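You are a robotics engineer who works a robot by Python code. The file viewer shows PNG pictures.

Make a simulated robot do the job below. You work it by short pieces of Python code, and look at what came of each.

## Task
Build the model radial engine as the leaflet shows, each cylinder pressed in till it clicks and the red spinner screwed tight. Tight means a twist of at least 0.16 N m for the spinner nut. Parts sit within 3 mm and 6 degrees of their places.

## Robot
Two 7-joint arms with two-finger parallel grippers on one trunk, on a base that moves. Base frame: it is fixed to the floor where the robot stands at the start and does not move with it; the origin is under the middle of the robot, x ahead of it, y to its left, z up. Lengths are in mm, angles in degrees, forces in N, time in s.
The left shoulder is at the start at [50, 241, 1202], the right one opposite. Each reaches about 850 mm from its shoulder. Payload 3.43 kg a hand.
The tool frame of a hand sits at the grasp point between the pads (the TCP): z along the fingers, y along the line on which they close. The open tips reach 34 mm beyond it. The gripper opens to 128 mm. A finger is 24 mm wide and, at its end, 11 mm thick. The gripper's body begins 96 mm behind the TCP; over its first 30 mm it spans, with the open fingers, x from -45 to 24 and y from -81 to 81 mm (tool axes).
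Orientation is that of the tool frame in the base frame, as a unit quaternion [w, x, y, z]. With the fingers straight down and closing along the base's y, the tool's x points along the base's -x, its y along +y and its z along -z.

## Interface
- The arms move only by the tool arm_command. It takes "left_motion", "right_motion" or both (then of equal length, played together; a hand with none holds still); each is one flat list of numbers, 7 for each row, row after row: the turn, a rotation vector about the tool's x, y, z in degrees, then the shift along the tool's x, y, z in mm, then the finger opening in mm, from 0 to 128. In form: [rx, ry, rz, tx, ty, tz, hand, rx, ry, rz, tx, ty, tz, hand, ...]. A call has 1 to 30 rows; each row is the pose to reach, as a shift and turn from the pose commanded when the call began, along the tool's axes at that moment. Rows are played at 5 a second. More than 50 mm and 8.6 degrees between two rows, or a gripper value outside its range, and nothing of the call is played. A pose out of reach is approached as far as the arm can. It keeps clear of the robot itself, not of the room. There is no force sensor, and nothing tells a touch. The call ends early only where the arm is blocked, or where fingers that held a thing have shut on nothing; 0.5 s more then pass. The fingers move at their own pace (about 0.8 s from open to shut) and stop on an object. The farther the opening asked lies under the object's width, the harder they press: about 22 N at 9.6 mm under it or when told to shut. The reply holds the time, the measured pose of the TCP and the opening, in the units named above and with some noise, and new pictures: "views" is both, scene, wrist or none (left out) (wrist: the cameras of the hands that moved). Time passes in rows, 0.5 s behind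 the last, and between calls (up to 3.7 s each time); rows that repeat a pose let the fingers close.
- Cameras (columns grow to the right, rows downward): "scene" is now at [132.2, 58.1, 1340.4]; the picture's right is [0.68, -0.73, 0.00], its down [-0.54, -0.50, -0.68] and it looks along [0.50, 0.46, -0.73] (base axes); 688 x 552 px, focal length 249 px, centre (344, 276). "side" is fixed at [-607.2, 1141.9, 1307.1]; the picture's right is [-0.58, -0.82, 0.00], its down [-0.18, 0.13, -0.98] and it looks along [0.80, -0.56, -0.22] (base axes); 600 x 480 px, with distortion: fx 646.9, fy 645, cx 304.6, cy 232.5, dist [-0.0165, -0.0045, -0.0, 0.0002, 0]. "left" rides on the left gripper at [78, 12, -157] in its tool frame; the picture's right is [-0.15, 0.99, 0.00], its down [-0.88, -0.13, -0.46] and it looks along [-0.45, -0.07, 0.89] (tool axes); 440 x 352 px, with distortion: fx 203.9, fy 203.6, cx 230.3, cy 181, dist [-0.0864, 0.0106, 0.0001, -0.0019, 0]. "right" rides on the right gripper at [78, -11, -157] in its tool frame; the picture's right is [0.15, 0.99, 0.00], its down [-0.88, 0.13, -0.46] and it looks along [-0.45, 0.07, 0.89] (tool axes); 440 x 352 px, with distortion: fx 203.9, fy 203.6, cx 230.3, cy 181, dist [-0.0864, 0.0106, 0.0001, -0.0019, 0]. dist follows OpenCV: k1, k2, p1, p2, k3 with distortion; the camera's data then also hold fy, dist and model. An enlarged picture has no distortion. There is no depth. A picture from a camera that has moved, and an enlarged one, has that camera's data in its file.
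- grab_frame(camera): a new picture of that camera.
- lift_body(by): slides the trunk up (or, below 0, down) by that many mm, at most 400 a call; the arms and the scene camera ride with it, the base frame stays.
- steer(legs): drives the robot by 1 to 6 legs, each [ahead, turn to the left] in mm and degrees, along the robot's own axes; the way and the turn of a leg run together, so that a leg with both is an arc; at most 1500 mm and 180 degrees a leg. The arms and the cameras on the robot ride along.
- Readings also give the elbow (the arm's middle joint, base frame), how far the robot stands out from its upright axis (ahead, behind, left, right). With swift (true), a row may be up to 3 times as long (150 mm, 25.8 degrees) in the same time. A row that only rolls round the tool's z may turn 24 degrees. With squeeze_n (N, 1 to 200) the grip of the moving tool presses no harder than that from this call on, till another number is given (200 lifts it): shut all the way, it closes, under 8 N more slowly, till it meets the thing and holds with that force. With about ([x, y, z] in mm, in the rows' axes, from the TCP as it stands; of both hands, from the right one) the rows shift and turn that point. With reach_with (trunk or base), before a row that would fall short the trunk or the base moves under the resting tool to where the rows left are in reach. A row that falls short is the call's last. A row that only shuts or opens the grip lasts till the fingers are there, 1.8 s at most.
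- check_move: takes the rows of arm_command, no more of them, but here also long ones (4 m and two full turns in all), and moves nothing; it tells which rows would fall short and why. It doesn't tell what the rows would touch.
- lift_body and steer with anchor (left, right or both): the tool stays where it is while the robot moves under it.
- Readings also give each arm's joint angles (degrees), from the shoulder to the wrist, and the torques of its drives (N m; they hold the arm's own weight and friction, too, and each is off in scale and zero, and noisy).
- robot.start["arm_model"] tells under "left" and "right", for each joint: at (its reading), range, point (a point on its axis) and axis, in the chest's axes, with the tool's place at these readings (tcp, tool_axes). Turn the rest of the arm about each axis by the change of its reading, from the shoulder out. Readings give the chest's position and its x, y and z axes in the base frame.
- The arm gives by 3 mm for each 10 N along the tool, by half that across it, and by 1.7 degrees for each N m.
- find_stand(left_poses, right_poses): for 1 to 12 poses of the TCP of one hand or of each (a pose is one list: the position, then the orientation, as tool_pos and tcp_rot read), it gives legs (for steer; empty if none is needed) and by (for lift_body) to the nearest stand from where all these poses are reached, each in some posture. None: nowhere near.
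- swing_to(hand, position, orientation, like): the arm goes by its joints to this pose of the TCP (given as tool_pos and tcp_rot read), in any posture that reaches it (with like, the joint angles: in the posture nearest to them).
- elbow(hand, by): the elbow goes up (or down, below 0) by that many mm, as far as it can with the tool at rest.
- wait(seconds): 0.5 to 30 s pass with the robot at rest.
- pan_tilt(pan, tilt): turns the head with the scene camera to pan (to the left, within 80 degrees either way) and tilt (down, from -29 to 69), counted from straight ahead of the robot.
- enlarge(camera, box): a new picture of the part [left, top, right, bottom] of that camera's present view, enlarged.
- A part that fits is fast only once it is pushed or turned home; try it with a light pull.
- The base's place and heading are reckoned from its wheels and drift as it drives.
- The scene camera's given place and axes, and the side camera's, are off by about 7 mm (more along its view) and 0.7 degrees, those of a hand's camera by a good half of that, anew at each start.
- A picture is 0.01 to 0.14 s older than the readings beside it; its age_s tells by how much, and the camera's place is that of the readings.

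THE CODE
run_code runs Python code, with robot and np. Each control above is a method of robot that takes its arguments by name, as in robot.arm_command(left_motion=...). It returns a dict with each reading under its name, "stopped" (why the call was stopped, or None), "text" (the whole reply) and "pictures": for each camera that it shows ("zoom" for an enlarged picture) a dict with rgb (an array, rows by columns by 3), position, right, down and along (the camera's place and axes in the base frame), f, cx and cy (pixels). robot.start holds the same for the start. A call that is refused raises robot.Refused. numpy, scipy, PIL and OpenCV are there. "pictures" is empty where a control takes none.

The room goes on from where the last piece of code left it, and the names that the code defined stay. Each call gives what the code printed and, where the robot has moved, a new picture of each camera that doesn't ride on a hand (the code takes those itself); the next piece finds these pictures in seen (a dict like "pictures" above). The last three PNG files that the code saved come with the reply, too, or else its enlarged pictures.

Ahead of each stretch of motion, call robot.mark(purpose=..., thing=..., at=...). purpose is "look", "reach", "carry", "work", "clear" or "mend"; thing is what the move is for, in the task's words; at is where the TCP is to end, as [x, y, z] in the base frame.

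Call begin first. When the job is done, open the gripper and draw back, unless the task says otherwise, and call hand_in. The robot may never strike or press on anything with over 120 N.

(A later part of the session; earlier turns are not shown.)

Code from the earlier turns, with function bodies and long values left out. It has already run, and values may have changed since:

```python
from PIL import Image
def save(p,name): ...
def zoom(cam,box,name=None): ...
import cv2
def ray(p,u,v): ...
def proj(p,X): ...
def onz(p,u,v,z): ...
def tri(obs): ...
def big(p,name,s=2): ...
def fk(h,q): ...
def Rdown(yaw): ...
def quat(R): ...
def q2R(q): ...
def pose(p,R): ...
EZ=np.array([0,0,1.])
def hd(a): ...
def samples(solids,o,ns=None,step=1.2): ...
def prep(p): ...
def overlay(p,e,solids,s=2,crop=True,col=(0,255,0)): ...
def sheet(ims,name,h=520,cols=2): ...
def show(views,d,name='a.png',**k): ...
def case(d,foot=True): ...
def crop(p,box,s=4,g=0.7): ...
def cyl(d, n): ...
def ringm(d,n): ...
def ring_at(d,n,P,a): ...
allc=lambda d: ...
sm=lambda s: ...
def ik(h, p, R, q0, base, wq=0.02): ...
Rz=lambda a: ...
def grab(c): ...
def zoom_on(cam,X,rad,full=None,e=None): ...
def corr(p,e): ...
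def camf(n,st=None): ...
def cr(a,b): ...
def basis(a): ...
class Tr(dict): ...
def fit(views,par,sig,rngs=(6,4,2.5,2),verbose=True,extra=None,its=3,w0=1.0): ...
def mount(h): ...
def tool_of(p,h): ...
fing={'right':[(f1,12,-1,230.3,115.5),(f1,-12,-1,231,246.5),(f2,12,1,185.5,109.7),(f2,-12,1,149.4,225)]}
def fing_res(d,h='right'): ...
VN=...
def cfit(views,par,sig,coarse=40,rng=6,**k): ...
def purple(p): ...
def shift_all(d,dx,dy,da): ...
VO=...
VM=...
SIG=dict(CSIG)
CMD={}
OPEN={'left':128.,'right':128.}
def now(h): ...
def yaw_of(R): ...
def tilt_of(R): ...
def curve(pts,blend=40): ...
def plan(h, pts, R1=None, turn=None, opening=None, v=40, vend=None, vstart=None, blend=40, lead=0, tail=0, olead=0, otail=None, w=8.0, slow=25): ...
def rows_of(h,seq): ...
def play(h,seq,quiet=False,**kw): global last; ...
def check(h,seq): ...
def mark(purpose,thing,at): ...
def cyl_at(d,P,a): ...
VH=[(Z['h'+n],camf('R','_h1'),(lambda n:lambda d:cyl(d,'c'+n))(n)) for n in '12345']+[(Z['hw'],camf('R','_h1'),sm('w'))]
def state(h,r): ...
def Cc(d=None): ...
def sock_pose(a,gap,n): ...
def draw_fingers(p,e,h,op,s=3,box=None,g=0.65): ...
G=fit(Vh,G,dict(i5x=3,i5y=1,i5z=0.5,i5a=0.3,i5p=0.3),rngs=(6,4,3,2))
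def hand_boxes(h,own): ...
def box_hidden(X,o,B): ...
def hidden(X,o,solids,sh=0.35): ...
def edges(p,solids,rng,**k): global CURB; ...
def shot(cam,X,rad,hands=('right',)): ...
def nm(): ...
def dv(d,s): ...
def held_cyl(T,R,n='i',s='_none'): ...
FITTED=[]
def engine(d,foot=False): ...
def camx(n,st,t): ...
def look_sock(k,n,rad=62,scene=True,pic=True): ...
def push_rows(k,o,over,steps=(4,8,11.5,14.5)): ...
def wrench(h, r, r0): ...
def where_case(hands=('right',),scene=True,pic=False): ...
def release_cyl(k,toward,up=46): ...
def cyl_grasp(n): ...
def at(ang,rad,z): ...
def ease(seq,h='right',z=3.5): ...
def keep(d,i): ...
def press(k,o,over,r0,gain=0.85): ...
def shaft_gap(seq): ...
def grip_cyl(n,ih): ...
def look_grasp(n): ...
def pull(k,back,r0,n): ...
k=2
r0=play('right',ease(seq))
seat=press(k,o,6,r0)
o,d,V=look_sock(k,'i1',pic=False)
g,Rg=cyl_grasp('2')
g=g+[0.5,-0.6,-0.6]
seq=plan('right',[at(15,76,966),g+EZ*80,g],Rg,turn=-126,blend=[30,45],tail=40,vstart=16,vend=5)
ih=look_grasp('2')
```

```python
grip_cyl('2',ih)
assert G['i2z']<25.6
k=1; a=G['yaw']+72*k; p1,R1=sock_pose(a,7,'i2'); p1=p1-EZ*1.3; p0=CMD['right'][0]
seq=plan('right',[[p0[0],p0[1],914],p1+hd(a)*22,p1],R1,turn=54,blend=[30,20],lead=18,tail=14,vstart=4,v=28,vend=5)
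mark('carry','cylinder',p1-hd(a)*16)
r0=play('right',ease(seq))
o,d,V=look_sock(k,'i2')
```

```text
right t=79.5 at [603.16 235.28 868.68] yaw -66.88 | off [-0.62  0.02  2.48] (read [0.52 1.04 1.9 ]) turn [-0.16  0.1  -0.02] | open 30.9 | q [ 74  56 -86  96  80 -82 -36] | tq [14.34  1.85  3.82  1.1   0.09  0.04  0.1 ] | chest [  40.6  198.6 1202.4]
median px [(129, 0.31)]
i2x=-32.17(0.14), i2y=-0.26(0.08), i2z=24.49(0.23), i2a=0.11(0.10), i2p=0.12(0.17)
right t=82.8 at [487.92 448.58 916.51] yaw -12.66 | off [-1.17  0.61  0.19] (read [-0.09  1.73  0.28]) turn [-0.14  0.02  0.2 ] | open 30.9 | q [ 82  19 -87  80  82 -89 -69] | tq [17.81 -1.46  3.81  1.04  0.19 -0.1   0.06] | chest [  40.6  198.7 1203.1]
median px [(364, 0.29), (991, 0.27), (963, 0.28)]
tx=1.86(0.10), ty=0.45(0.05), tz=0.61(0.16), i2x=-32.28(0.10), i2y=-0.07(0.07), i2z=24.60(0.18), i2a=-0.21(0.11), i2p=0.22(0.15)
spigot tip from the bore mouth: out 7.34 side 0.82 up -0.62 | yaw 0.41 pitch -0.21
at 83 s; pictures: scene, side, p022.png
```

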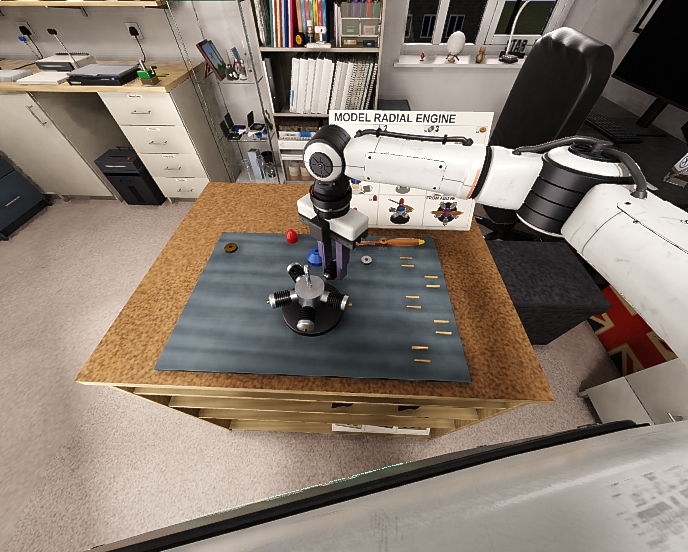

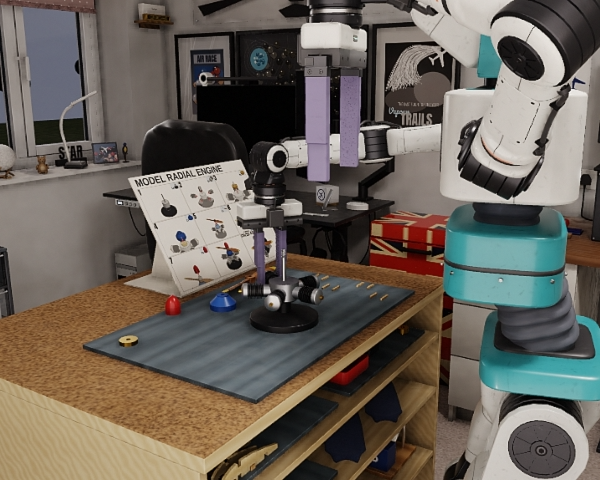

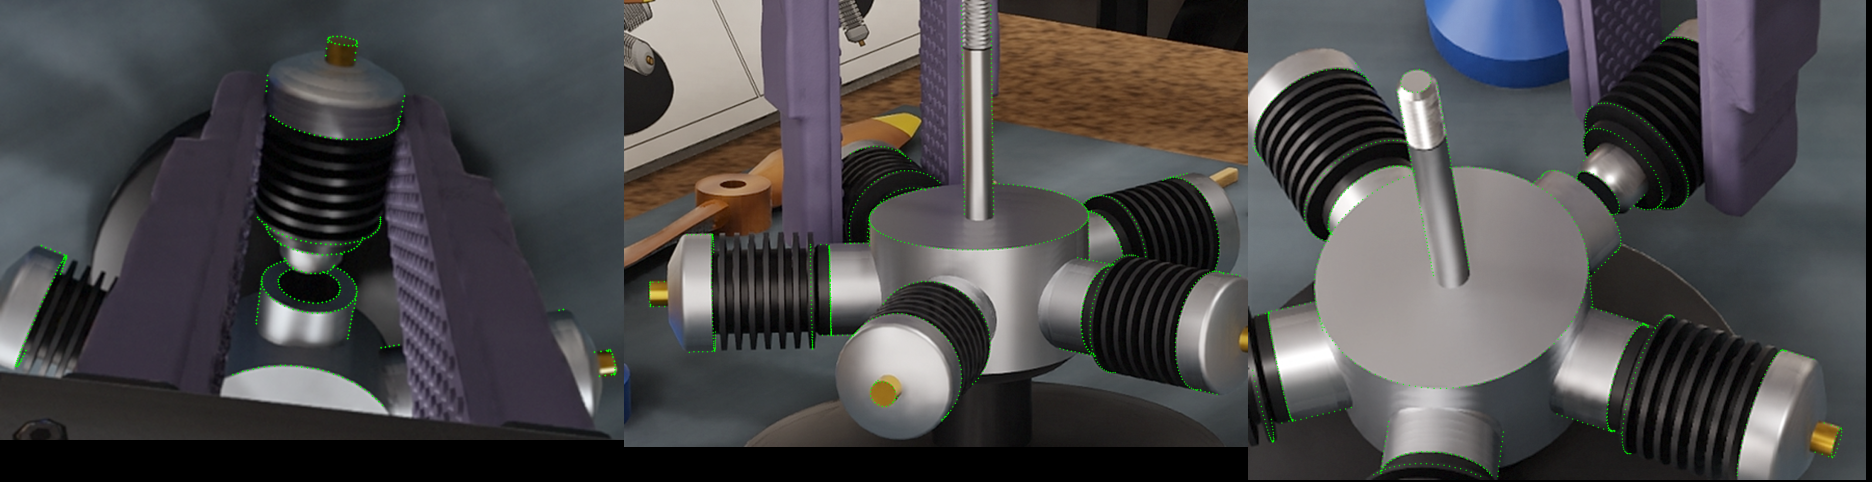

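```python
keep(d,'i2')
seat=press(k,o,7,r0)
dc=where_case()
o,d,V=look_sock(k,'i2',pic=False); print(seat)
Image.fromarray(V[2][0]['rgb']).save(nm())
```

```text
right t=84.2 at [470.18 450.98 917.14] yaw -12.88 | off [ 4.   -1.51  0.29] (read [ 6.32 -1.29 -0.95]) turn [-0.24 -0.39 -0.02] | open 30.9 | q [ 82  18 -87  82  82 -90 -66] | tq [15.05 -7.6   3.74  5.24  2.82  1.09  0.18] | chest [  41.8  199.7 1202.2]
force outward -11.5 side -0.1 up -2.3
stand moved [-0.07  0.03  0.  ] -0.01 [(1219, 0.31), (1255, 0.28)]
median px [(362, 0.22), (957, 0.3), (902, 0.29)]
tx=3.15(0.08), ty=0.78(0.04), tz=0.67(0.13), i2x=-32.17(0.09), i2y=-0.06(0.09), i2z=24.16(0.16), i2a=-0.20(0.13), i2p=0.61(0.17)
spigot tip from the bore mouth: out -9.02 side -0.07 up 0.27 | yaw 0.18 pitch -0.17
[473.   450.93 916.85]
at 84 s; pictures: scene, side, p023.png
```

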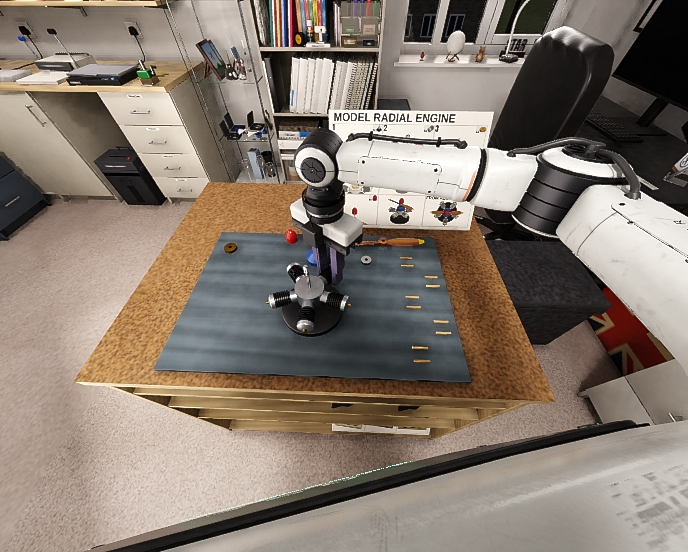

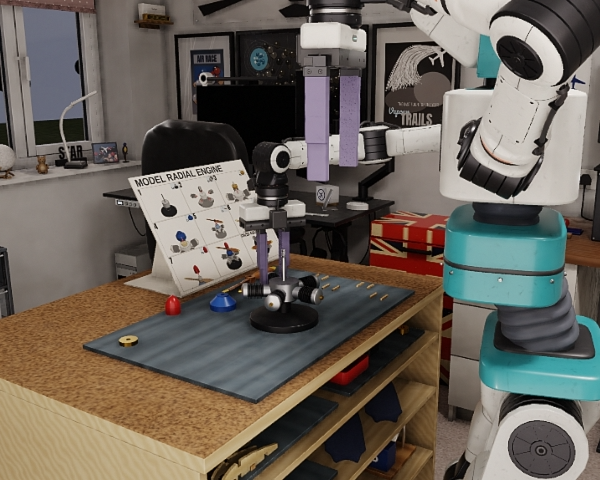

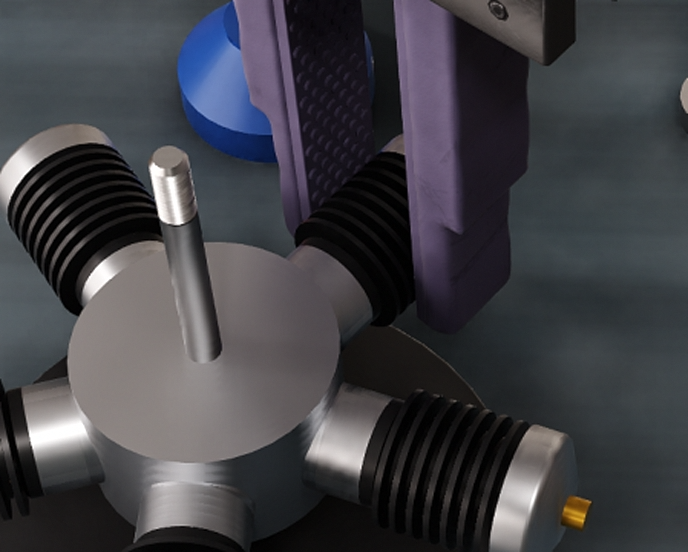

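```python
print(pull(k,10,r0,'i2'))
```

```text
right t=85.2 at [472.14 452.62 915.42] yaw -12.78 | off [-3.79  2.36 -1.43] (read [-3.33  0.94 -0.95]) turn [-0.07 -0.06  0.08] | open 30.9 | q [ 82  18 -87  82  82 -90 -66] | tq [18.73  0.57  3.86 -0.59 -0.85 -0.13  0.01] | chest [  39.2  199.5 1201.8]
force outward 3.9 side 1.5 up -0.2
median px [(358, 0.22), (950, 0.31), (908, 0.28)]
tx=1.30(0.08), ty=-0.92(0.04), tz=2.32(0.13), i2x=-32.14(0.09), i2y=-0.12(0.08), i2z=24.25(0.15), i2a=-0.11(0.12), i2p=0.41(0.16)
spigot tip from the bore mouth: out -9.03 side -0.06 up 0.30 | yaw 0.19 pitch -0.34
(np.float64(3.942679084018989), np.float64(-9.025335676384596))
at 85 s; pictures: scene, side, p024.png
```

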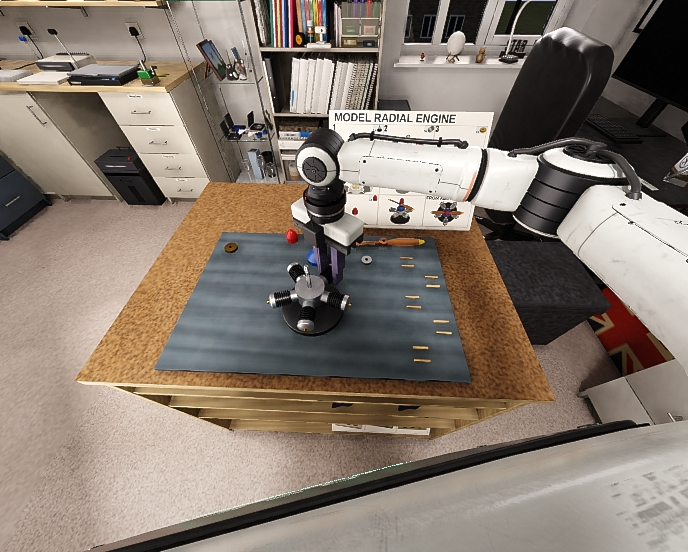

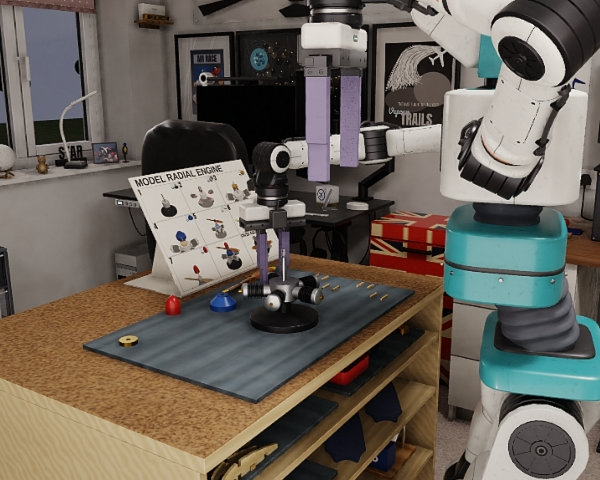

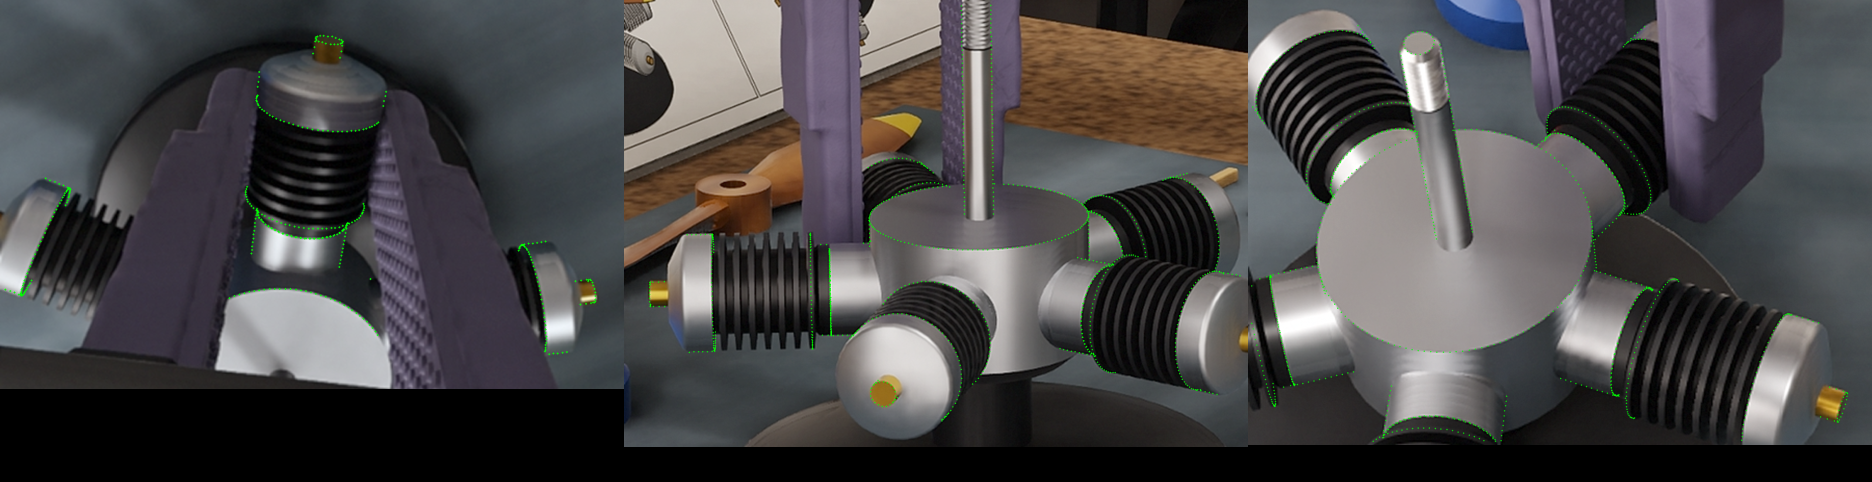

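```python
FITTED.append(1)
p0,R0=CMD['right']; e=p0+EZ*110+hd(-60)*45
mark('clear','cylinder',e)
seq=[(p0,R0,54.)]; OPEN['right']=54.; seq+=plan('right',[p0+EZ*55,e],blend=20,v=30)
r=play('right',seq)
end=np.array([40,200,0])+Rz(-3)@np.array([245.4,365.9,1224.7])
mark('reach','brass ring',end)
r=robot.steer(legs=[[0,-40]]); print(r['text']); last=r
```

```text
right t=87.4 at [ 496.75  411.63 1026.91] yaw -12.73 | off [-1.68  0.34  0.07] (read [-1.73  0.91 -0.55]) turn [-0.04  0.01  0.13] | open 53.8 | q [  91   25  -81   88   91 -100  -68] | tq [17.41 -0.03  3.54 -0.22  0.03 -0.08  0.08] | chest [  39.7  199.3 1201.3]
t: 90.0
left_tool_pos: [306.5, 551.6, 1225.1]
left_tcp_rot: [0.0, 0.03, 1.0, 0.001]
left_opening: 128.2
left_joint angles: [24.0, 119.0, 15.1, 118.3, -44.6, 108.6, -146.3]
left_joint torques: [1.58, 7.89, 4.91, -4.06, -0.02, -0.01, 0.08]
left_elbow: [74.3, 707.7, 1351.5]
right_tool_pos: [528.2, 66.7, 1027.2]
right_tcp_rot: [0.002, 0.895, -0.446, 0.0]
right_opening: 53.8
right_joint angles: [91.4, 25.3, -81.0, 87.3, 90.9, -99.8, -68.1]
right_joint torques: [18.11, -1.34, 3.79, 0.33, 0.09, 0.0, 0.11]
right_elbow: [358.9, -173.2, 1211.6]
trunk travel left (down, up): [-373.0, 28.0]
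robot x, y, heading: [38.6, 202.2, -3.6]
stands out: [576.0, 280.0, 584.0, 421.0]
chest position: [39.7, 199.3, 1201.3]
chest axes: [[0.9983, -0.0577, -0.0001], [0.0577, 0.9983, 0.0002], [0.0001, -0.0002, 1.0]]
head pan, tilt: [-12.0, 52.0]
at 90 s; pictures: scene, side
```

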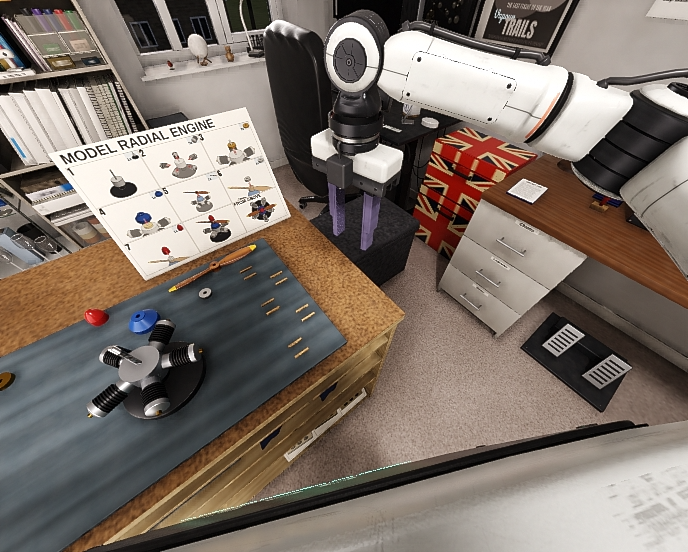

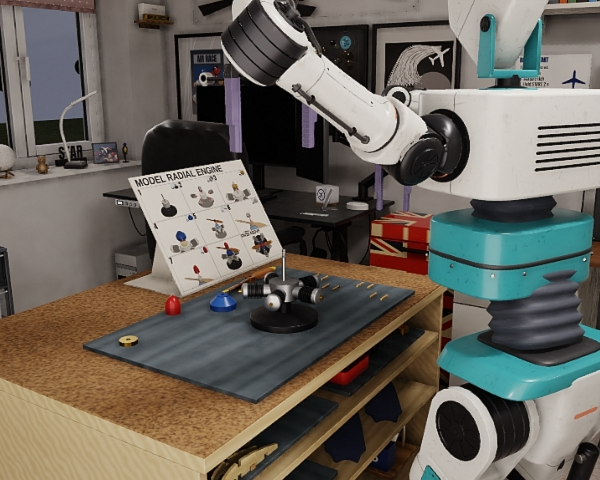

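```python
mark('look','brass ring',last['left_tool_pos'])
r=robot.pan_tilt(pan=40,tilt=50); last=r; print(r['text'])
for h in ('left','right'): print(h,now(h)[0],yaw_of(now(h)[1]),tilt_of(now(h)[1]))
pl=grab('left'); big(pl,nm())
T,R=now('left'); LF=[]
for s in (-1,1):
    c=proj(pl,T+R@[0,64*s,34])[0]; f=zoom('left',[int(c[0]-36),int(c[1]-29),int(c[0]+37),int(c[1]+29)]); LF.append(f)
    print(proj(corr(f,camf('L')(G)),[T+R@[x,64.4*s,34] for x in (12,-12)]))
sheet([crop(f,[120,70,320,270],3) for f in LF],nm(),h=600)
```

```text
t: 91.6
left_tool_pos: [306.6, 551.7, 1225.0]
left_tcp_rot: [0.0, 0.03, 1.0, 0.001]
left_opening: 128.2
left_joint angles: [24.0, 119.0, 15.1, 118.3, -44.6, 108.5, -146.3]
left_joint torques: [1.78, 7.99, 4.84, -3.98, -0.03, 0.02, 0.08]
left_elbow: [77.3, 709.7, 1352.3]
right_tool_pos: [528.0, 66.8, 1027.3]
right_tcp_rot: [0.001, 0.895, -0.446, 0.001]
right_opening: 53.8
right_joint angles: [91.4, 25.3, -81.0, 87.3, 90.9, -99.8, -68.1]
right_joint torques: [17.68, -0.47, 3.91, 0.12, 0.09, 0.0, 0.1]
right_elbow: [356.2, -173.9, 1213.0]
trunk travel left (down, up): [-373.0, 28.0]
robot x, y, heading: [38.6, 202.2, -3.6]
stands out: [576.0, 280.0, 584.0, 421.0]
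chest position: [39.7, 199.4, 1201.3]
chest axes: [[0.9983, -0.0579, 0.0], [0.0579, 0.9983, 0.0], [0.0, 0.0, 1.0]]
head pan, tilt: [40.0, 50.0]
left [ 307.41  550.4  1222.7 ] 176.65386360999938 [ 0.01 -0.01  0.  ]
right [ 527.23   65.98 1026.6 ] -52.929145719698305 [-0.09  0.09 -0.  ]
[[190.57  99.09]
 [229.36 222.  ]]
[[199.31  95.67]
 [201.03 226.94]]
at 92 s; pictures: scene, side, p025.png, p026.png
```

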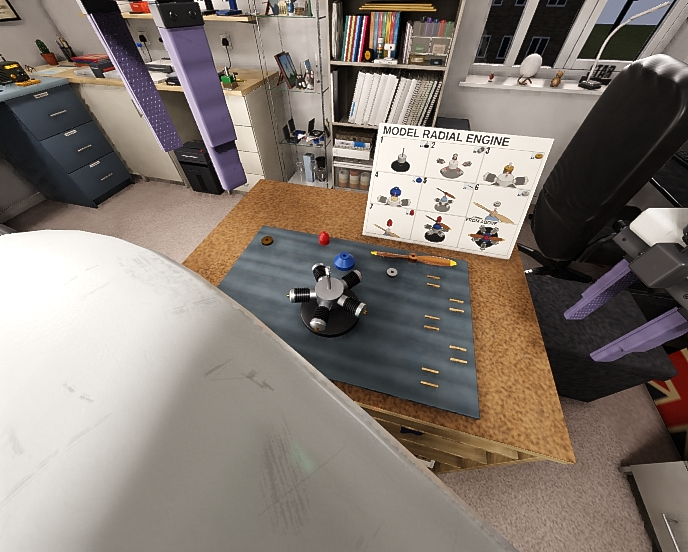

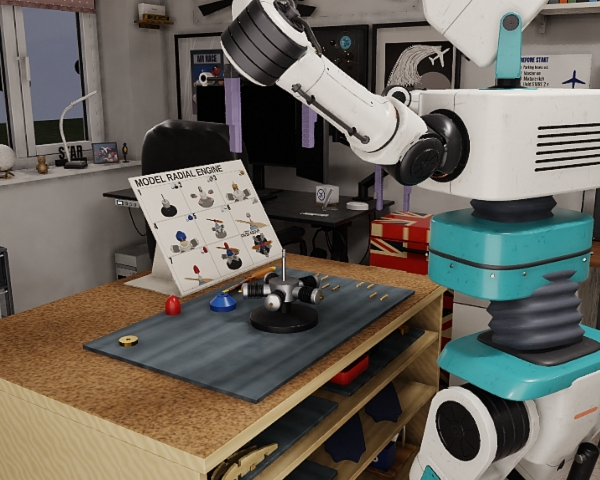

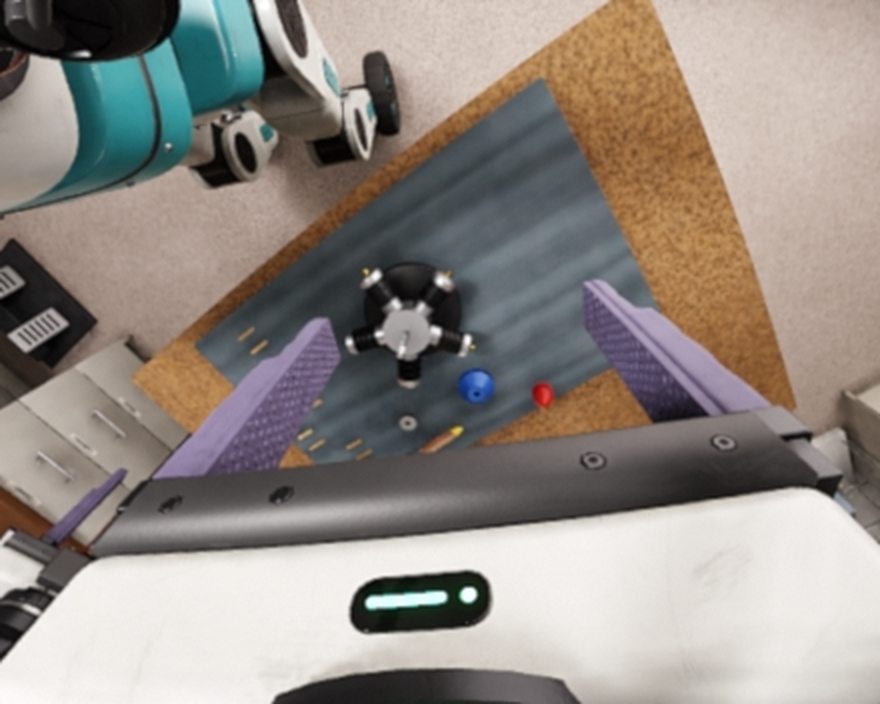

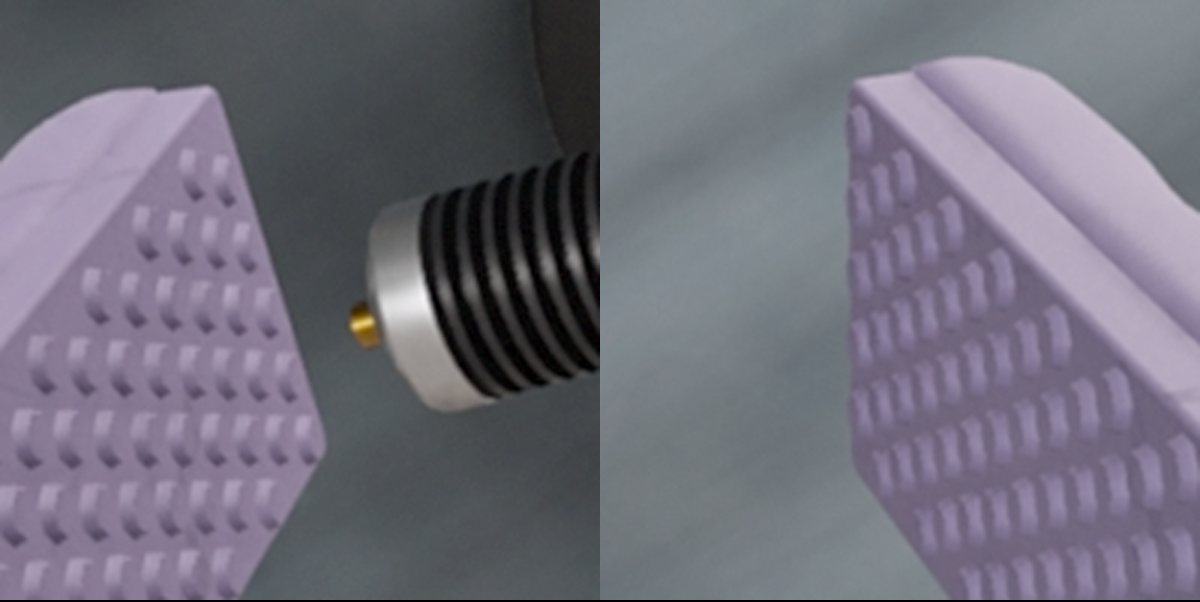

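```python
fing['left']=[(LF[0],12,-1,190.7,98.0),(LF[0],-12,-1,229,219.7),(LF[1],12,1,203.7,96.4),(LF[1],-12,1,203.7,225.7)]
both=lambda d:np.r_[fing_res(d,'right'),fing_res(d,'left')]
G.update(tx=0,ty=0,tz=0)
eng=lambda d:engine(d,True)
HL=('left',)
def Pn(n,d=None): d=d or G; return np.array([d[n+'x'],d[n+'y'],d['zm']])
VE=[(shot('scene',Cc()-EZ*20,110,HL),camf('S','e'),eng),(shot('left',Cc()-EZ*20,110,HL),camf('L','f_'),eng)]
VE+=[(shot('scene',Pn(n)+EZ*10,45,HL),camf('S','e'),sm(n)) for n in 'gbwpn']+[(shot('left',Pn(n)+EZ*10,45,HL),camf('L','f_'),sm(n)) for n in 'bwn']
tie=lambda d:np.r_[both(d),[(d.get('e'+c,0)-d.get('f_'+c,0))/s for c,s in zip('xyza',(.8,.8,.8,.03))]]
SE={s+c:(0,v) for s in ('e','f_') for c,v in zip('xyza',(5,5,1,1.))}
G1=cfit(VE,G,SE,coarse=20,extra=tie,w0=.5)
G1=fit(VE,G1,SE,rngs=(5,3),extra=tie,w0=.5)
SIG.update({s+'z':(0,0.8) for s in 'uv'}); SIG.update({'_h1'+c:(0,.8) for c in 'xyz'})
G1=fit(VO+VM+VN+VH+VE,G1,{**SIG,**SE},rngs=(4,3,2),extra=tie,w0=.5)
show(VE[:6],G1,nm(),cols=3,h=400)
```

```text
coarse shifts [(16, 0), (-4, 4), (20, 2), (20, 12), (-14, -12), (-4, -8), (16, -6), (-20, 14), (-20, 8), (-20, 18)]
median px [(1437, 0.39), (1506, 0.45), (170, 0.34), (303, 0.32), (128, 0.37), (136, 0.25), (100, 0.83), (321, 0.31), (134, 0.57), (93, 0.75)]
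ex=0.05(0.06), ey=-0.27(0.07), ez=0.01(0.07), ea=0.67(0.01), f_x=0.45(0.14), f_y=-0.26(0.15), f_z=0.94(0.17), f_a=0.68(0.02)
median px [(827, 0.2), (876, 0.26), (861, 0.29), (820, 0.3), (1120, 0.31), (918, 0.31), (559, 0.21), (280, 0.15), (170, 0.22), (376, 0.23), (139, 0.19), (432, 0.32), (168, 0.3), (760, 0.31), (964, 0.47), (167, 0.38), (279, 0.28), (674, 0.29), (875, 0.34), (268, 0.27), (812, 0.22), (1116, 0.29), (575, 0.17), (282, 0.15), (927, 0.28), (1004, 0.43), (578, 0.24), (154, 0.3), (157, 0.25), (154, 0.32), (161, 0.31), (159, 0.34), (138, 0.28), (1382, 0.32), (1477, 0.42), (169, 0.29), (303, 0.31), (124, 0.31), (133, 0.23), (97, 0.77), (314, 0.32), (131, 0.36), (93, 0.66)]
S0=1.15(0.13), S1=3.80(0.37), S2=9.34(0.43), S3=0.35(0.02), S4=-0.30(0.02), S5=-0.35(0.02), D0=-0.45(0.78), D1=4.38(0.75), D2=-2.03(0.53), D3=-0.60(0.02), D4=0.12(0.03), D5=0.36(0.02), L0=1.79(0.10), L1=4.34(0.25), L2=-2.14(0.51), L3=0.23(0.02), L4=0.06(0.02), L5=0.10(0.02), R0=0.69(0.09), R1=0.15(0.23), R2=-4.26(0.51), R3=-0.42(0.02), R4=-0.21(0.02), R5=0.25(0.02), ux=-5.68(0.14), uy=-3.00(0.12), uz=-0.04(0.11), ua=0.88(0.01), vx=0.84(0.13), vy=0.19(0.14), vz=-0.73(0.17), va=-0.20(0.02), fw=11.88(0.05), fy=64.63(0.11), fz=34.10(0.46), x=410.93(0.11), y=465.91(0.11), c1x=626.24(0.22), c1y=339.72(0.21), c2x=590.95(0.19), c2y=264.79(0.18), c3x=512.40(0.17), c3y=290.96(0.16), c4x=477.17(0.16), c4y=216.02(0.15), c5x=398.59(0.14), c5y=242.18(0.13), gx=479.10(0.20), gy=766.04(0.19), bx=549.61(0.15), by=532.61(0.16), wx=595.71(0.15), wy=410.94(0.18), px=675.80(0.18), py=392.78(0.20), nx=582.51(0.18), ny=632.86(0.19), z=913.58(0.57), zm=829.08(0.58), yaw=-84.85(0.04), c1z=844.93(0.59), c1a=-66.87(0.19), c2z=844.71(0.58), c2a=-66.71(0.18), c3z=844.52(0.57), c3a=-66.69(0.17), c4z=844.37(0.57), c4a=-66.80(0.16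), c5z=844.19(0.56), c5a=-66.84(0.16), ex=0.08(0.11), ey=-0.27(0.13), ez=-0.04(0.12), ea=0.67(0.01), f_x=0.48(0.18), f_y=-0.13(0.20), f_z=0.97(0.24), f_a=0.68(0.02)
at 92 s; pictures: p027.png
```

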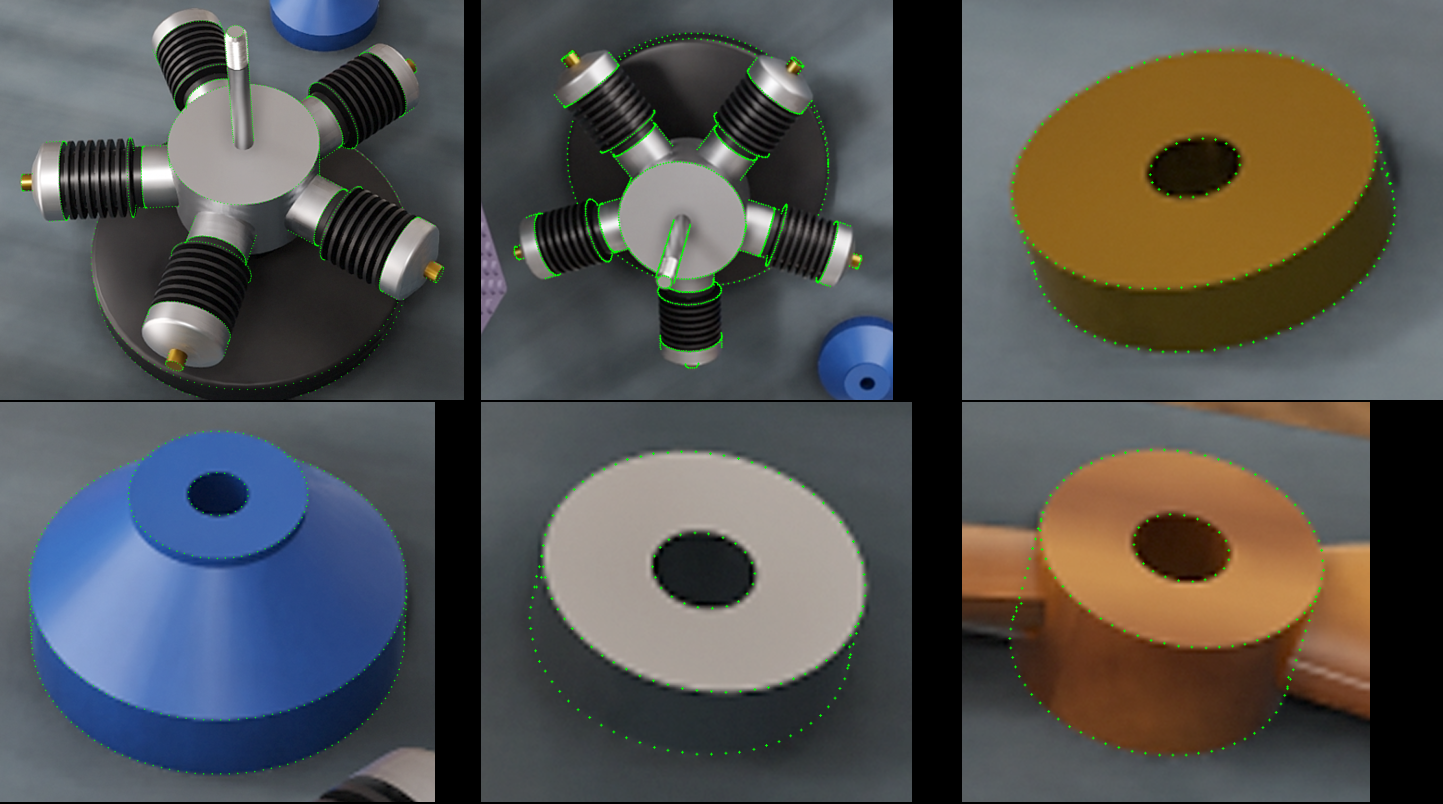

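```python
G=shift_all(G1,-0.15,0.25,-0.67); u=Rz(-0.67)@np.array([G['ux'],G['uy'],0])+[-0.15,0.25,0]; G.update(ux=u[0],uy=u[1],ua=G['ua']-0.67)
CMD['left']=(np.array([307.0,551.0,1224.0]),Rdown(176.65)); OPEN['left']=128.
YP=G['yaw']+18+360; print(YP,Cc(),[Pn(n) for n in 'gbpwn'])
Rg=Rdown(YP); g=Pn('g')+EZ*35
seq=plan('left',[g+EZ*120,g+EZ*14],Rg,turn=YP-176.65,opening=56,blend=70,tail=25,vend=6); check('left',seq)
top=Cc()+EZ*115
way=[seq[4],seq[9],seq[-1],(g,Rg,50),(top,Rg,50),(Cc()+EZ*35,Rg,50),(top,Rg,50),(Pn('b')+EZ*35,Rg,50),(top,Rg,50),(Pn('p')+EZ*120,Rg,50),(Pn('p')+EZ*35,Rg,50),(top,Rg,50),(Pn('w')+EZ*35,Rg,50),(top,Rg,50),(Pn('n')+EZ*35,Rdown(350),50)]
check('left',way)
```

```text
292.48150435095295 [413.86 461.81 913.58] [array([485.54, 761.12, 829.08]), array([553.31, 526.88, 829.08]), array([677.86, 385.59, 829.08]), array([597.99, 404.68, 829.08]), array([587.38, 626.73, 829.08])]
18 rows: every row is in reach
15 rows: left hand would fall short: row 10, 11, 12, 13, 14 (row 10: joint 1, 2 at its end (1 is at the shoulder); short by 89.0 mm and 0.0 degrees; another posture of the arm reaches the last pose; with reach_with the robot looks for a place from which the rows are in reach)
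at 92 s; pictures: scene, side
```

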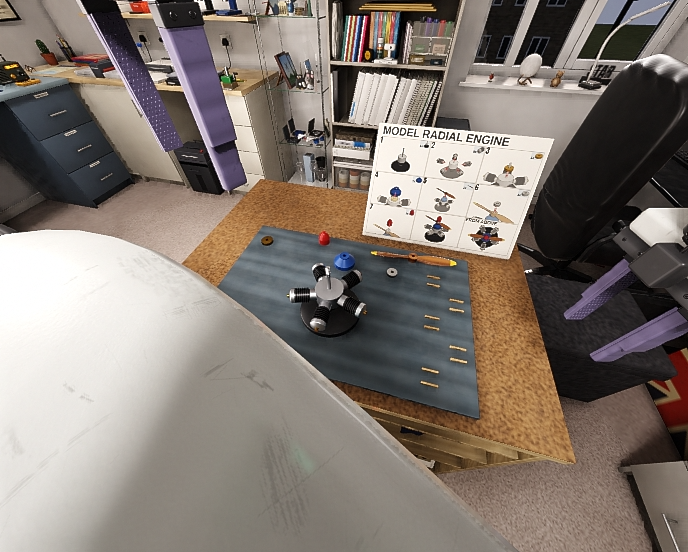

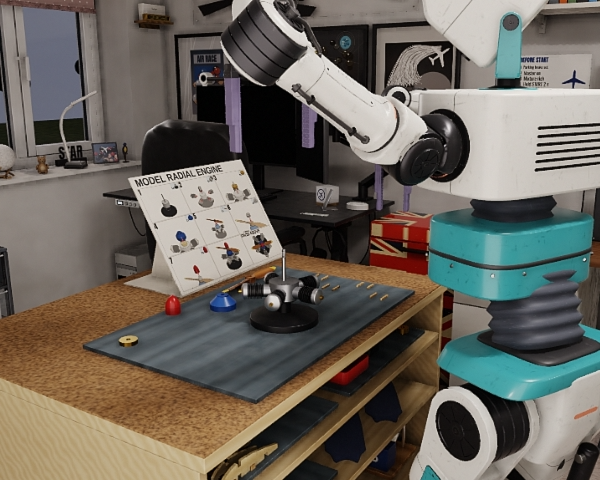

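```python
base=np.array([39.7,199.4,1201.3,-3.33]); Rb=Rz(base[3])
hov=Pn('g')+EZ*150
q0=np.array(last['left_joint angles'])
for j3 in (90,-90):
    q,e=ik('left',hov,Rg,np.array([80,65,j3,70,-85,90,-60.]),base); print(q,round(e,2),fk('left',q)[2][3])
qL,e=ik('left',hov,Rg,np.array([75,65,80,70,-85,90,-60.]),base); print(qL,e)
for t in np.linspace(0,1,9):
    p,R,pts=fk('left',q0+(qL-q0)*t); print(np.round(Rb@p+base[:3]),np.round(tilt_of(Rb@R)),round(yaw_of(Rb@R)),np.round(Rb@pts[3]+base[:3]))
q=qL
for nme,(p,R,o) in zip('ring top low top blue top prophi prop top washer spin'.split(),[way[i] for i in (3,4,5,6,7,8,9,10,11,12,14)]):
    q,e=ik('left',p,R,q,base); print(nme,np.round(q),round(e,2))
```

```text
[  34.07   63.66   -3.43   77.47 -121.27  115.    -74.91] 0.01 [ 144.17  518.43 -103.63]
[ 87.63  81.57 -84.65  77.45 -90.99  92.85 -68.36] 0.0 [115.05 544.89  -0.85]
[  34.07   63.66   -3.43   77.47 -121.27  115.    -74.91] 0.010582045766727454
[ 306.  550. 1224.] [-0. -0. -0.] 177 [  74.  708. 1351.]
[ 343.  587. 1221.] [-2. -5. -0.] -169 [  86.  724. 1319.]
[ 375.  625. 1209.] [-3. -9. -0.] -154 [ 101.  736. 1286.]
[ 404.  663. 1189.] [ -3. -12.  -1.] -139 [ 117.  743. 1252.]
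[ 429.  697. 1160.] [ -3. -12.  -0.] -123 [ 135.  746. 1219.]
[ 449.  726. 1122.] [ -3. -11.  -0.] -108 [ 153.  744. 1186.]
[ 466.  747. 1077.] [-2. -9.  0.] -94 [ 173.  736. 1155.]
[ 478.  758. 1029.] [-1. -5.  0.] -80 [ 193.  725. 1125.]
[486. 761. 979.] [-0. -0. -0.] -68 [ 214.  709. 1098.]
ring [  21.   59.   -3.   74. -124.  100.  -77.] 0.0
top [ 62.  61. -43. 125. -89. 115.  -5.] 0.02
low [  51.   64.  -49.  126. -100.  103.   -9.] 0.0
top [ 63.  61. -44. 125. -89. 114.  -5.] 0.0
blue [  55.   53.  -57.   87. -110.   92.  -37.] 0.01
top [ 67.  63. -50. 125. -87. 112.  -6.] 0.01
prophi [  80.   19.  -69.   46. -109.   96.  -40.] 0.03
prop [  73.   17.  -70.   41. -111.   87.  -43.] 0.0
top [ 77.  66. -62. 125. -85. 106.  -6.] 0.01
washer [  70.   36.  -77.   76. -106.   88.  -26.] 0.01
spin [  67.   56.  -71.   68. -101.   84.    3.] 0.0
at 92 s; pictures: none, as the robot has not moved
```

```python
hov=Pn('g')+EZ*135
qL,e=ik('left',hov,Rg,np.array([75,80,-70,77,-91,93,-68.]),base); print(qL,e)
zs=[]
for t in np.linspace(0,1,9):
    p,R,pts=fk('left',q0+(qL-q0)*t); zs.append((Rb@p+base[:3])[2]); print(np.round(Rb@p+base[:3]),np.round(tilt_of(Rb@R)),round(yaw_of(Rb@R)),np.round(Rb@pts[3]+base[:3]))
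assert min(zs)>hov[2]-5
mark('reach','brass ring',g)
r=robot.swing_to(hand='left',position=[float(x) for x in hov],orientation=quat(Rg),like=[float(x) for x in qL]); last=r; print(r['text'])
CMD['left']=(hov.copy(),Rg.copy()); state('left',r)
```

```text
[ 73.84  81.26 -71.15  77.51 -92.99  92.27 -68.4 ] 0.00028837713088431834
[ 306.  550. 1224.] [-0. -0. -0.] 177 [  74.  708. 1351.]
[ 336.  585. 1212.] [-5. -4. -0.] -166 [  72.  721. 1323.]
[ 363.  621. 1190.] [-9. -6. -0.] -148 [  76.  732. 1295.]
[ 389.  655. 1160.] [-11.  -8.   0.] -133 [  85.  740. 1268.]
[ 413.  683. 1122.] [-12.  -8.   1.] -118 [  99.  745. 1244.]
[ 434.  707. 1080.] [-11.  -7.   1.] -104 [ 117.  747. 1224.]
[ 453.  726. 1037.] [-9. -5.  0.] -90 [ 138.  746. 1207.]
[470. 743. 997.] [-5. -3.  0.] -78 [ 161.  742. 1196.]
[486. 761. 964.] [-0.  0. -0.] -68 [ 186.  736. 1189.]
t: 94.6
left_tool_pos: [485.2, 762.7, 964.1]
left_tcp_rot: [0.002, 0.831, -0.557, 0.0]
left_opening: 128.2
left_joint angles: [67.1, 81.0, -63.9, 77.4, -94.0, 92.6, -68.8]
left_joint torques: [7.16, 5.77, 7.39, 0.35, 0.06, -0.08, 0.05]
left_elbow: [185.5, 737.5, 1186.2]
right_tool_pos: [527.8, 66.9, 1027.4]
right_tcp_rot: [0.001, 0.895, -0.446, 0.001]
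right_opening: 53.8
right_joint angles: [91.0, 25.4, -81.2, 87.5, 90.6, -99.4, -68.1]
right_joint torques: [17.22, -0.06, 3.74, 0.47, 0.07, 0.11, 0.14]
right_elbow: [354.0, -176.0, 1213.5]
trunk travel left (down, up): [-373.0, 28.0]
robot x, y, heading: [38.6, 202.2, -3.6]
stands out: [576.0, 280.0, 637.0, 421.0]
chest position: [40.4, 199.8, 1206.2]
chest axes: [[0.9983, -0.0579, 0.0003], [0.0579, 0.9983, 0.0], [-0.0003, 0.0, 1.0]]
head pan, tilt: [40.0, 50.0]
left t=94.6 at [485.36 762.   963.37] yaw -67.67 | off [-0.18  0.88 -0.71] (read [-0.34  1.58  0.02]) turn [-0.23 -0.08 -0.15] | open 128.2 | q [ 67  81 -64  77 -94  93 -69] | tq [ 7.16  5.77  7.39  0.35  0.06 -0.08  0.05] | chest [  40.4  199.8 1206.2]
at 95 s; pictures: scene, side
```

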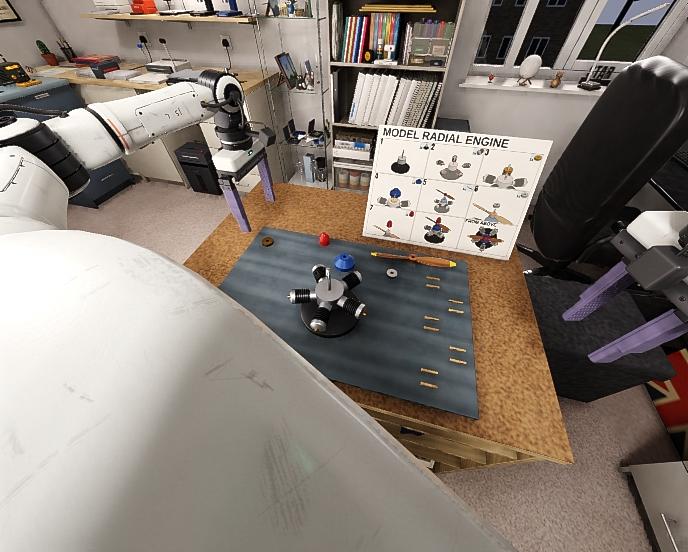

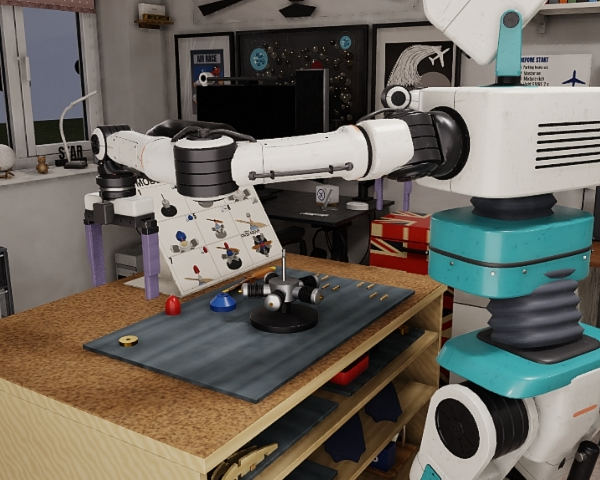

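```python
check('left',way[3:])
g=Pn('g')+EZ*35
seq=plan('left',[g+EZ*5+[0.2,-1,0]],Rg,opening=56,v=30,vend=5,otail=15)
mark('reach','brass ring',g); r=play('left',seq)
def look_part(n,h='left',rad=38):
    X=Pn(n)+EZ*8; T,R=now(h); m=sm(n); c=h[0].upper()
    V=[(shot(h,X,rad,(h,)),camf(c,'t'),m)]
    sg={'t'+c:(0,1.2) for c in 'xyz'}
    d=cfit(V,G,sg,coarse=20); d=fit(V,d,sg,rngs=(6,4,3,2)); ih=R.T@(Pn(n)-T-dv(d,'t')); print('foot of the part in the tool frame',ih)
    ims=[overlay(V[0][0],V[0][1](d),m(d))]
    for cam,cf in (('side',camx('D','u','_d')),('scene',camx('S',None,'_s'))):
        p=shot(cam,X,55,(h,)); d2=fit([(p,cf,m)],G,{'_d0':(0,1.),'_d1':(0,1.),'_s0':(0,1.),'_s1':(0,1.)},rngs=(6,3,2),verbose=False); q=corr(p,cf(d2))
        im=overlay(p,cf(d2),m(d2),crop=False); op=last[h+'_opening']; U=[]
        for s in (1,-1):
            for x in (12,-12):
                u=(proj(q,T+dv(d,'t')+R@[x,s*(op/2+.5),34])[0]+.5)*2-.5; U.append(u); cv2.circle(im,tuple(int(round(c)) for c in u),2,(255,255,0),-1)
        U=np.array(U); a=np.maximum(U.min(0)-[120,160],0).astype(int); b=(U.max(0)+100).astype(int); ims.append(im[a[1]:b[1],a[0]:b[0]])
    sheet(ims,nm(),h=480,cols=3); return ih
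ih=look_part('g')
```

```text
12 rows: every row is in reach
left t=96.0 at [485.38 758.75 868.45] yaw -67.65 | off [-0.35 -1.37 -0.63] (read [-0.44  0.28 -0.18]) turn [-0.25  0.23 -0.13] | open 56.0 | q [ 57  78 -68  74 -93  78 -69] | tq [ 7.35  7.34  6.8   0.13 -0.05 -0.08  0.13] | chest [  40.7  199.9 1206.1]
coarse shifts [(6, 0)]
median px [(161, 0.21)]
tx=1.04(0.04), ty=0.63(0.09), tz=-0.43(0.25)
foot of the part in the tool frame [-2.04 -0.05 38.94]
at 96 s; pictures: scene, side, p028.png
```

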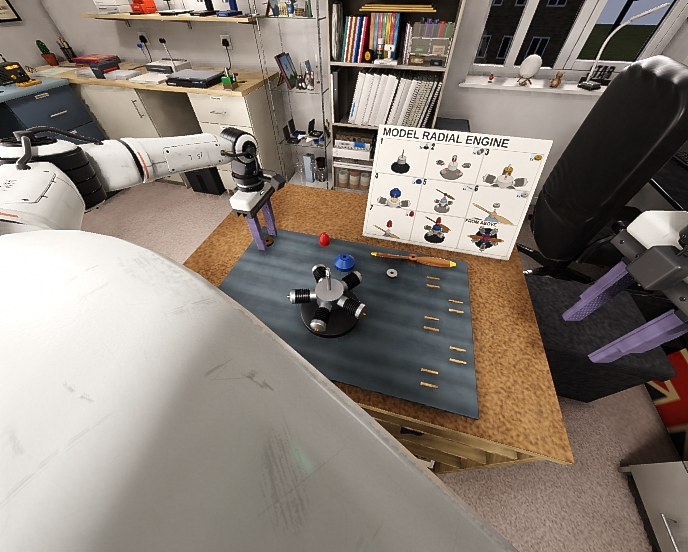

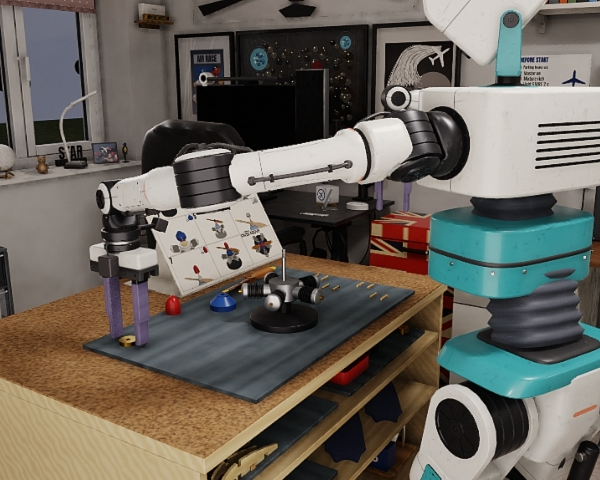

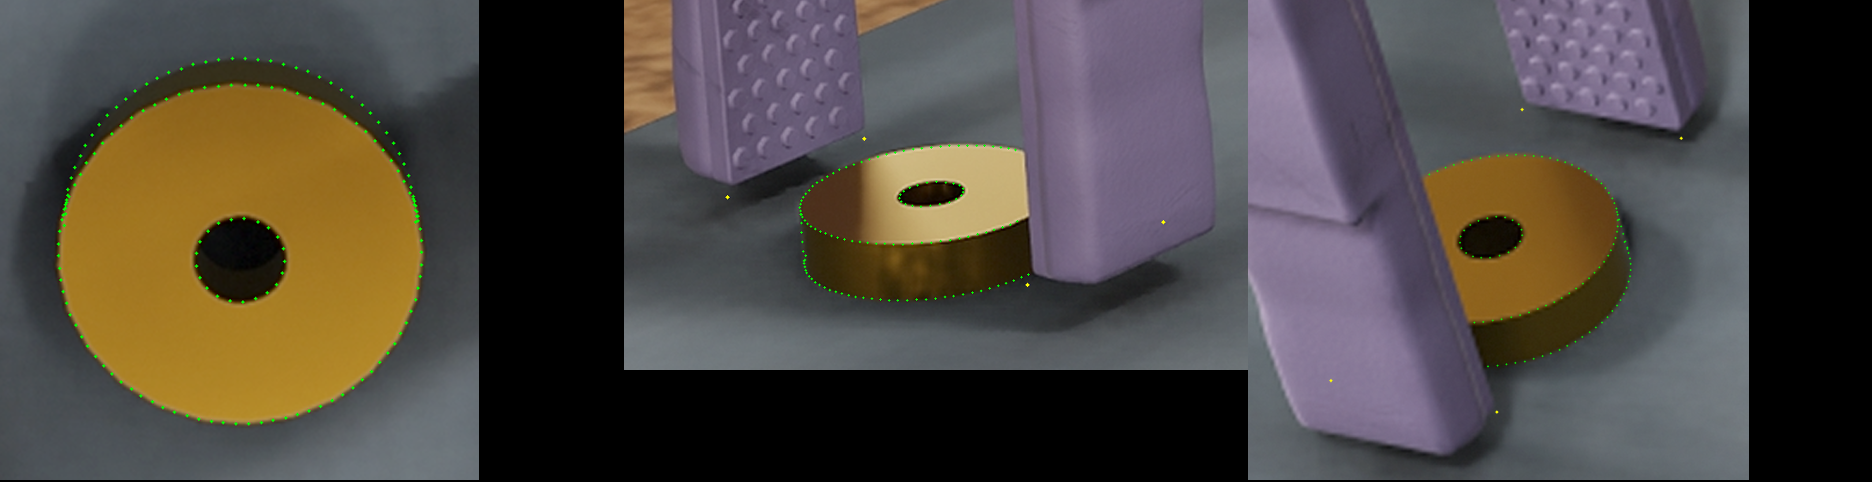

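```python
G.update(gr=17,gh=8,gi=4.3,wr=13.5,wh=8,wi=4.3,br=28,bh=30,bh1=12,bi=4.3,pr=12.5,ph=14,pi=4.3)
p0,R0=CMD['left']; g=p0+R0@np.array([-2.7,0,5.7])
mark('reach','brass ring',g)
r=play('left',[(g,R0,46.),(g,R0,0.)])
def held_part(T,R,n,s='_none'):
    i='j'+n
    def m(d):
        a=R@np.array([np.radians(d[i+'a']),np.radians(d[i+'p']),-1]); a/=np.linalg.norm(a)
        return ring_at(d,n,T+dv(d,s)+R@dv(d,i),a)
    return m
def in_hand(n,z0=None,h='left',pic=True):
    T,R=now(h); i='j'+n
    if z0: G.update({i+'x':0,i+'y':0,i+'z':z0,i+'a':0,i+'p':0})
    V=[(shot(h,T-EZ*25,40 if n=='b' else 34,(h,)),camf('L'),held_part(T,R,n))]; sg={i+'x':2,i+'y':1,i+'z':1,i+'a':.3,i+'p':.3}
    d=cfit(V,G,sg,coarse=16); d=fit(V,d,sg,rngs=(5,3,2)); G.update(d)
    if pic: sheet([overlay(V[0][0],V[0][1](d),V[0][2](d)),zoom_on('side',T-EZ*30,45)['rgb']],nm(),h=420)
in_hand('g',34.8,pic=False)
mark('carry','brass ring',Cc()+EZ*35)
r=play('left',[(g+EZ*z,R0,0.) for z in (3,10,20)])
in_hand('g')
```

```text
left t=97.3 at [485.14 762.97 864.21] yaw -67.55 | off [0.43 0.36 0.84] (read [ 1.   -0.71  0.02]) turn [-0.01 -0.24 -0.04] | open 32.9 | q [ 56  78 -68  74 -93  77 -69] | tq [ 7.69  7.37  6.96 -0.08 -0.01  0.02  0.1 ] | chest [  40.7  199.8 1206.1]
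coarse shifts [(2, 2)]
median px [(140, 0.21)]
jgx=-0.72(0.11), jgy=0.01(0.05), jgz=35.45(0.27), jga=0.24(0.24), jgp=-0.13(0.25)
left t=98.3 at [485.28 762.83 882.75] yaw -67.61 | off [ 0.57  0.22 -0.63] (read [-1.5  -0.81  0.42]) turn [ 0.19 -0.33 -0.09] | open 32.9 | q [ 58  80 -67  76 -93  80 -69] | tq [ 8.29  7.    7.35 -0.35  0.01  0.09  0.05] | chest [  40.6  199.8 1206.1]
coarse shifts [(0, 0)]
median px [(141, 0.24)]
jgx=-0.92(0.11), jgy=-0.02(0.04), jgz=35.97(0.26), jga=0.41(0.24), jgp=-0.16(0.25)
at 98 s; pictures: scene, side, p029.png
```

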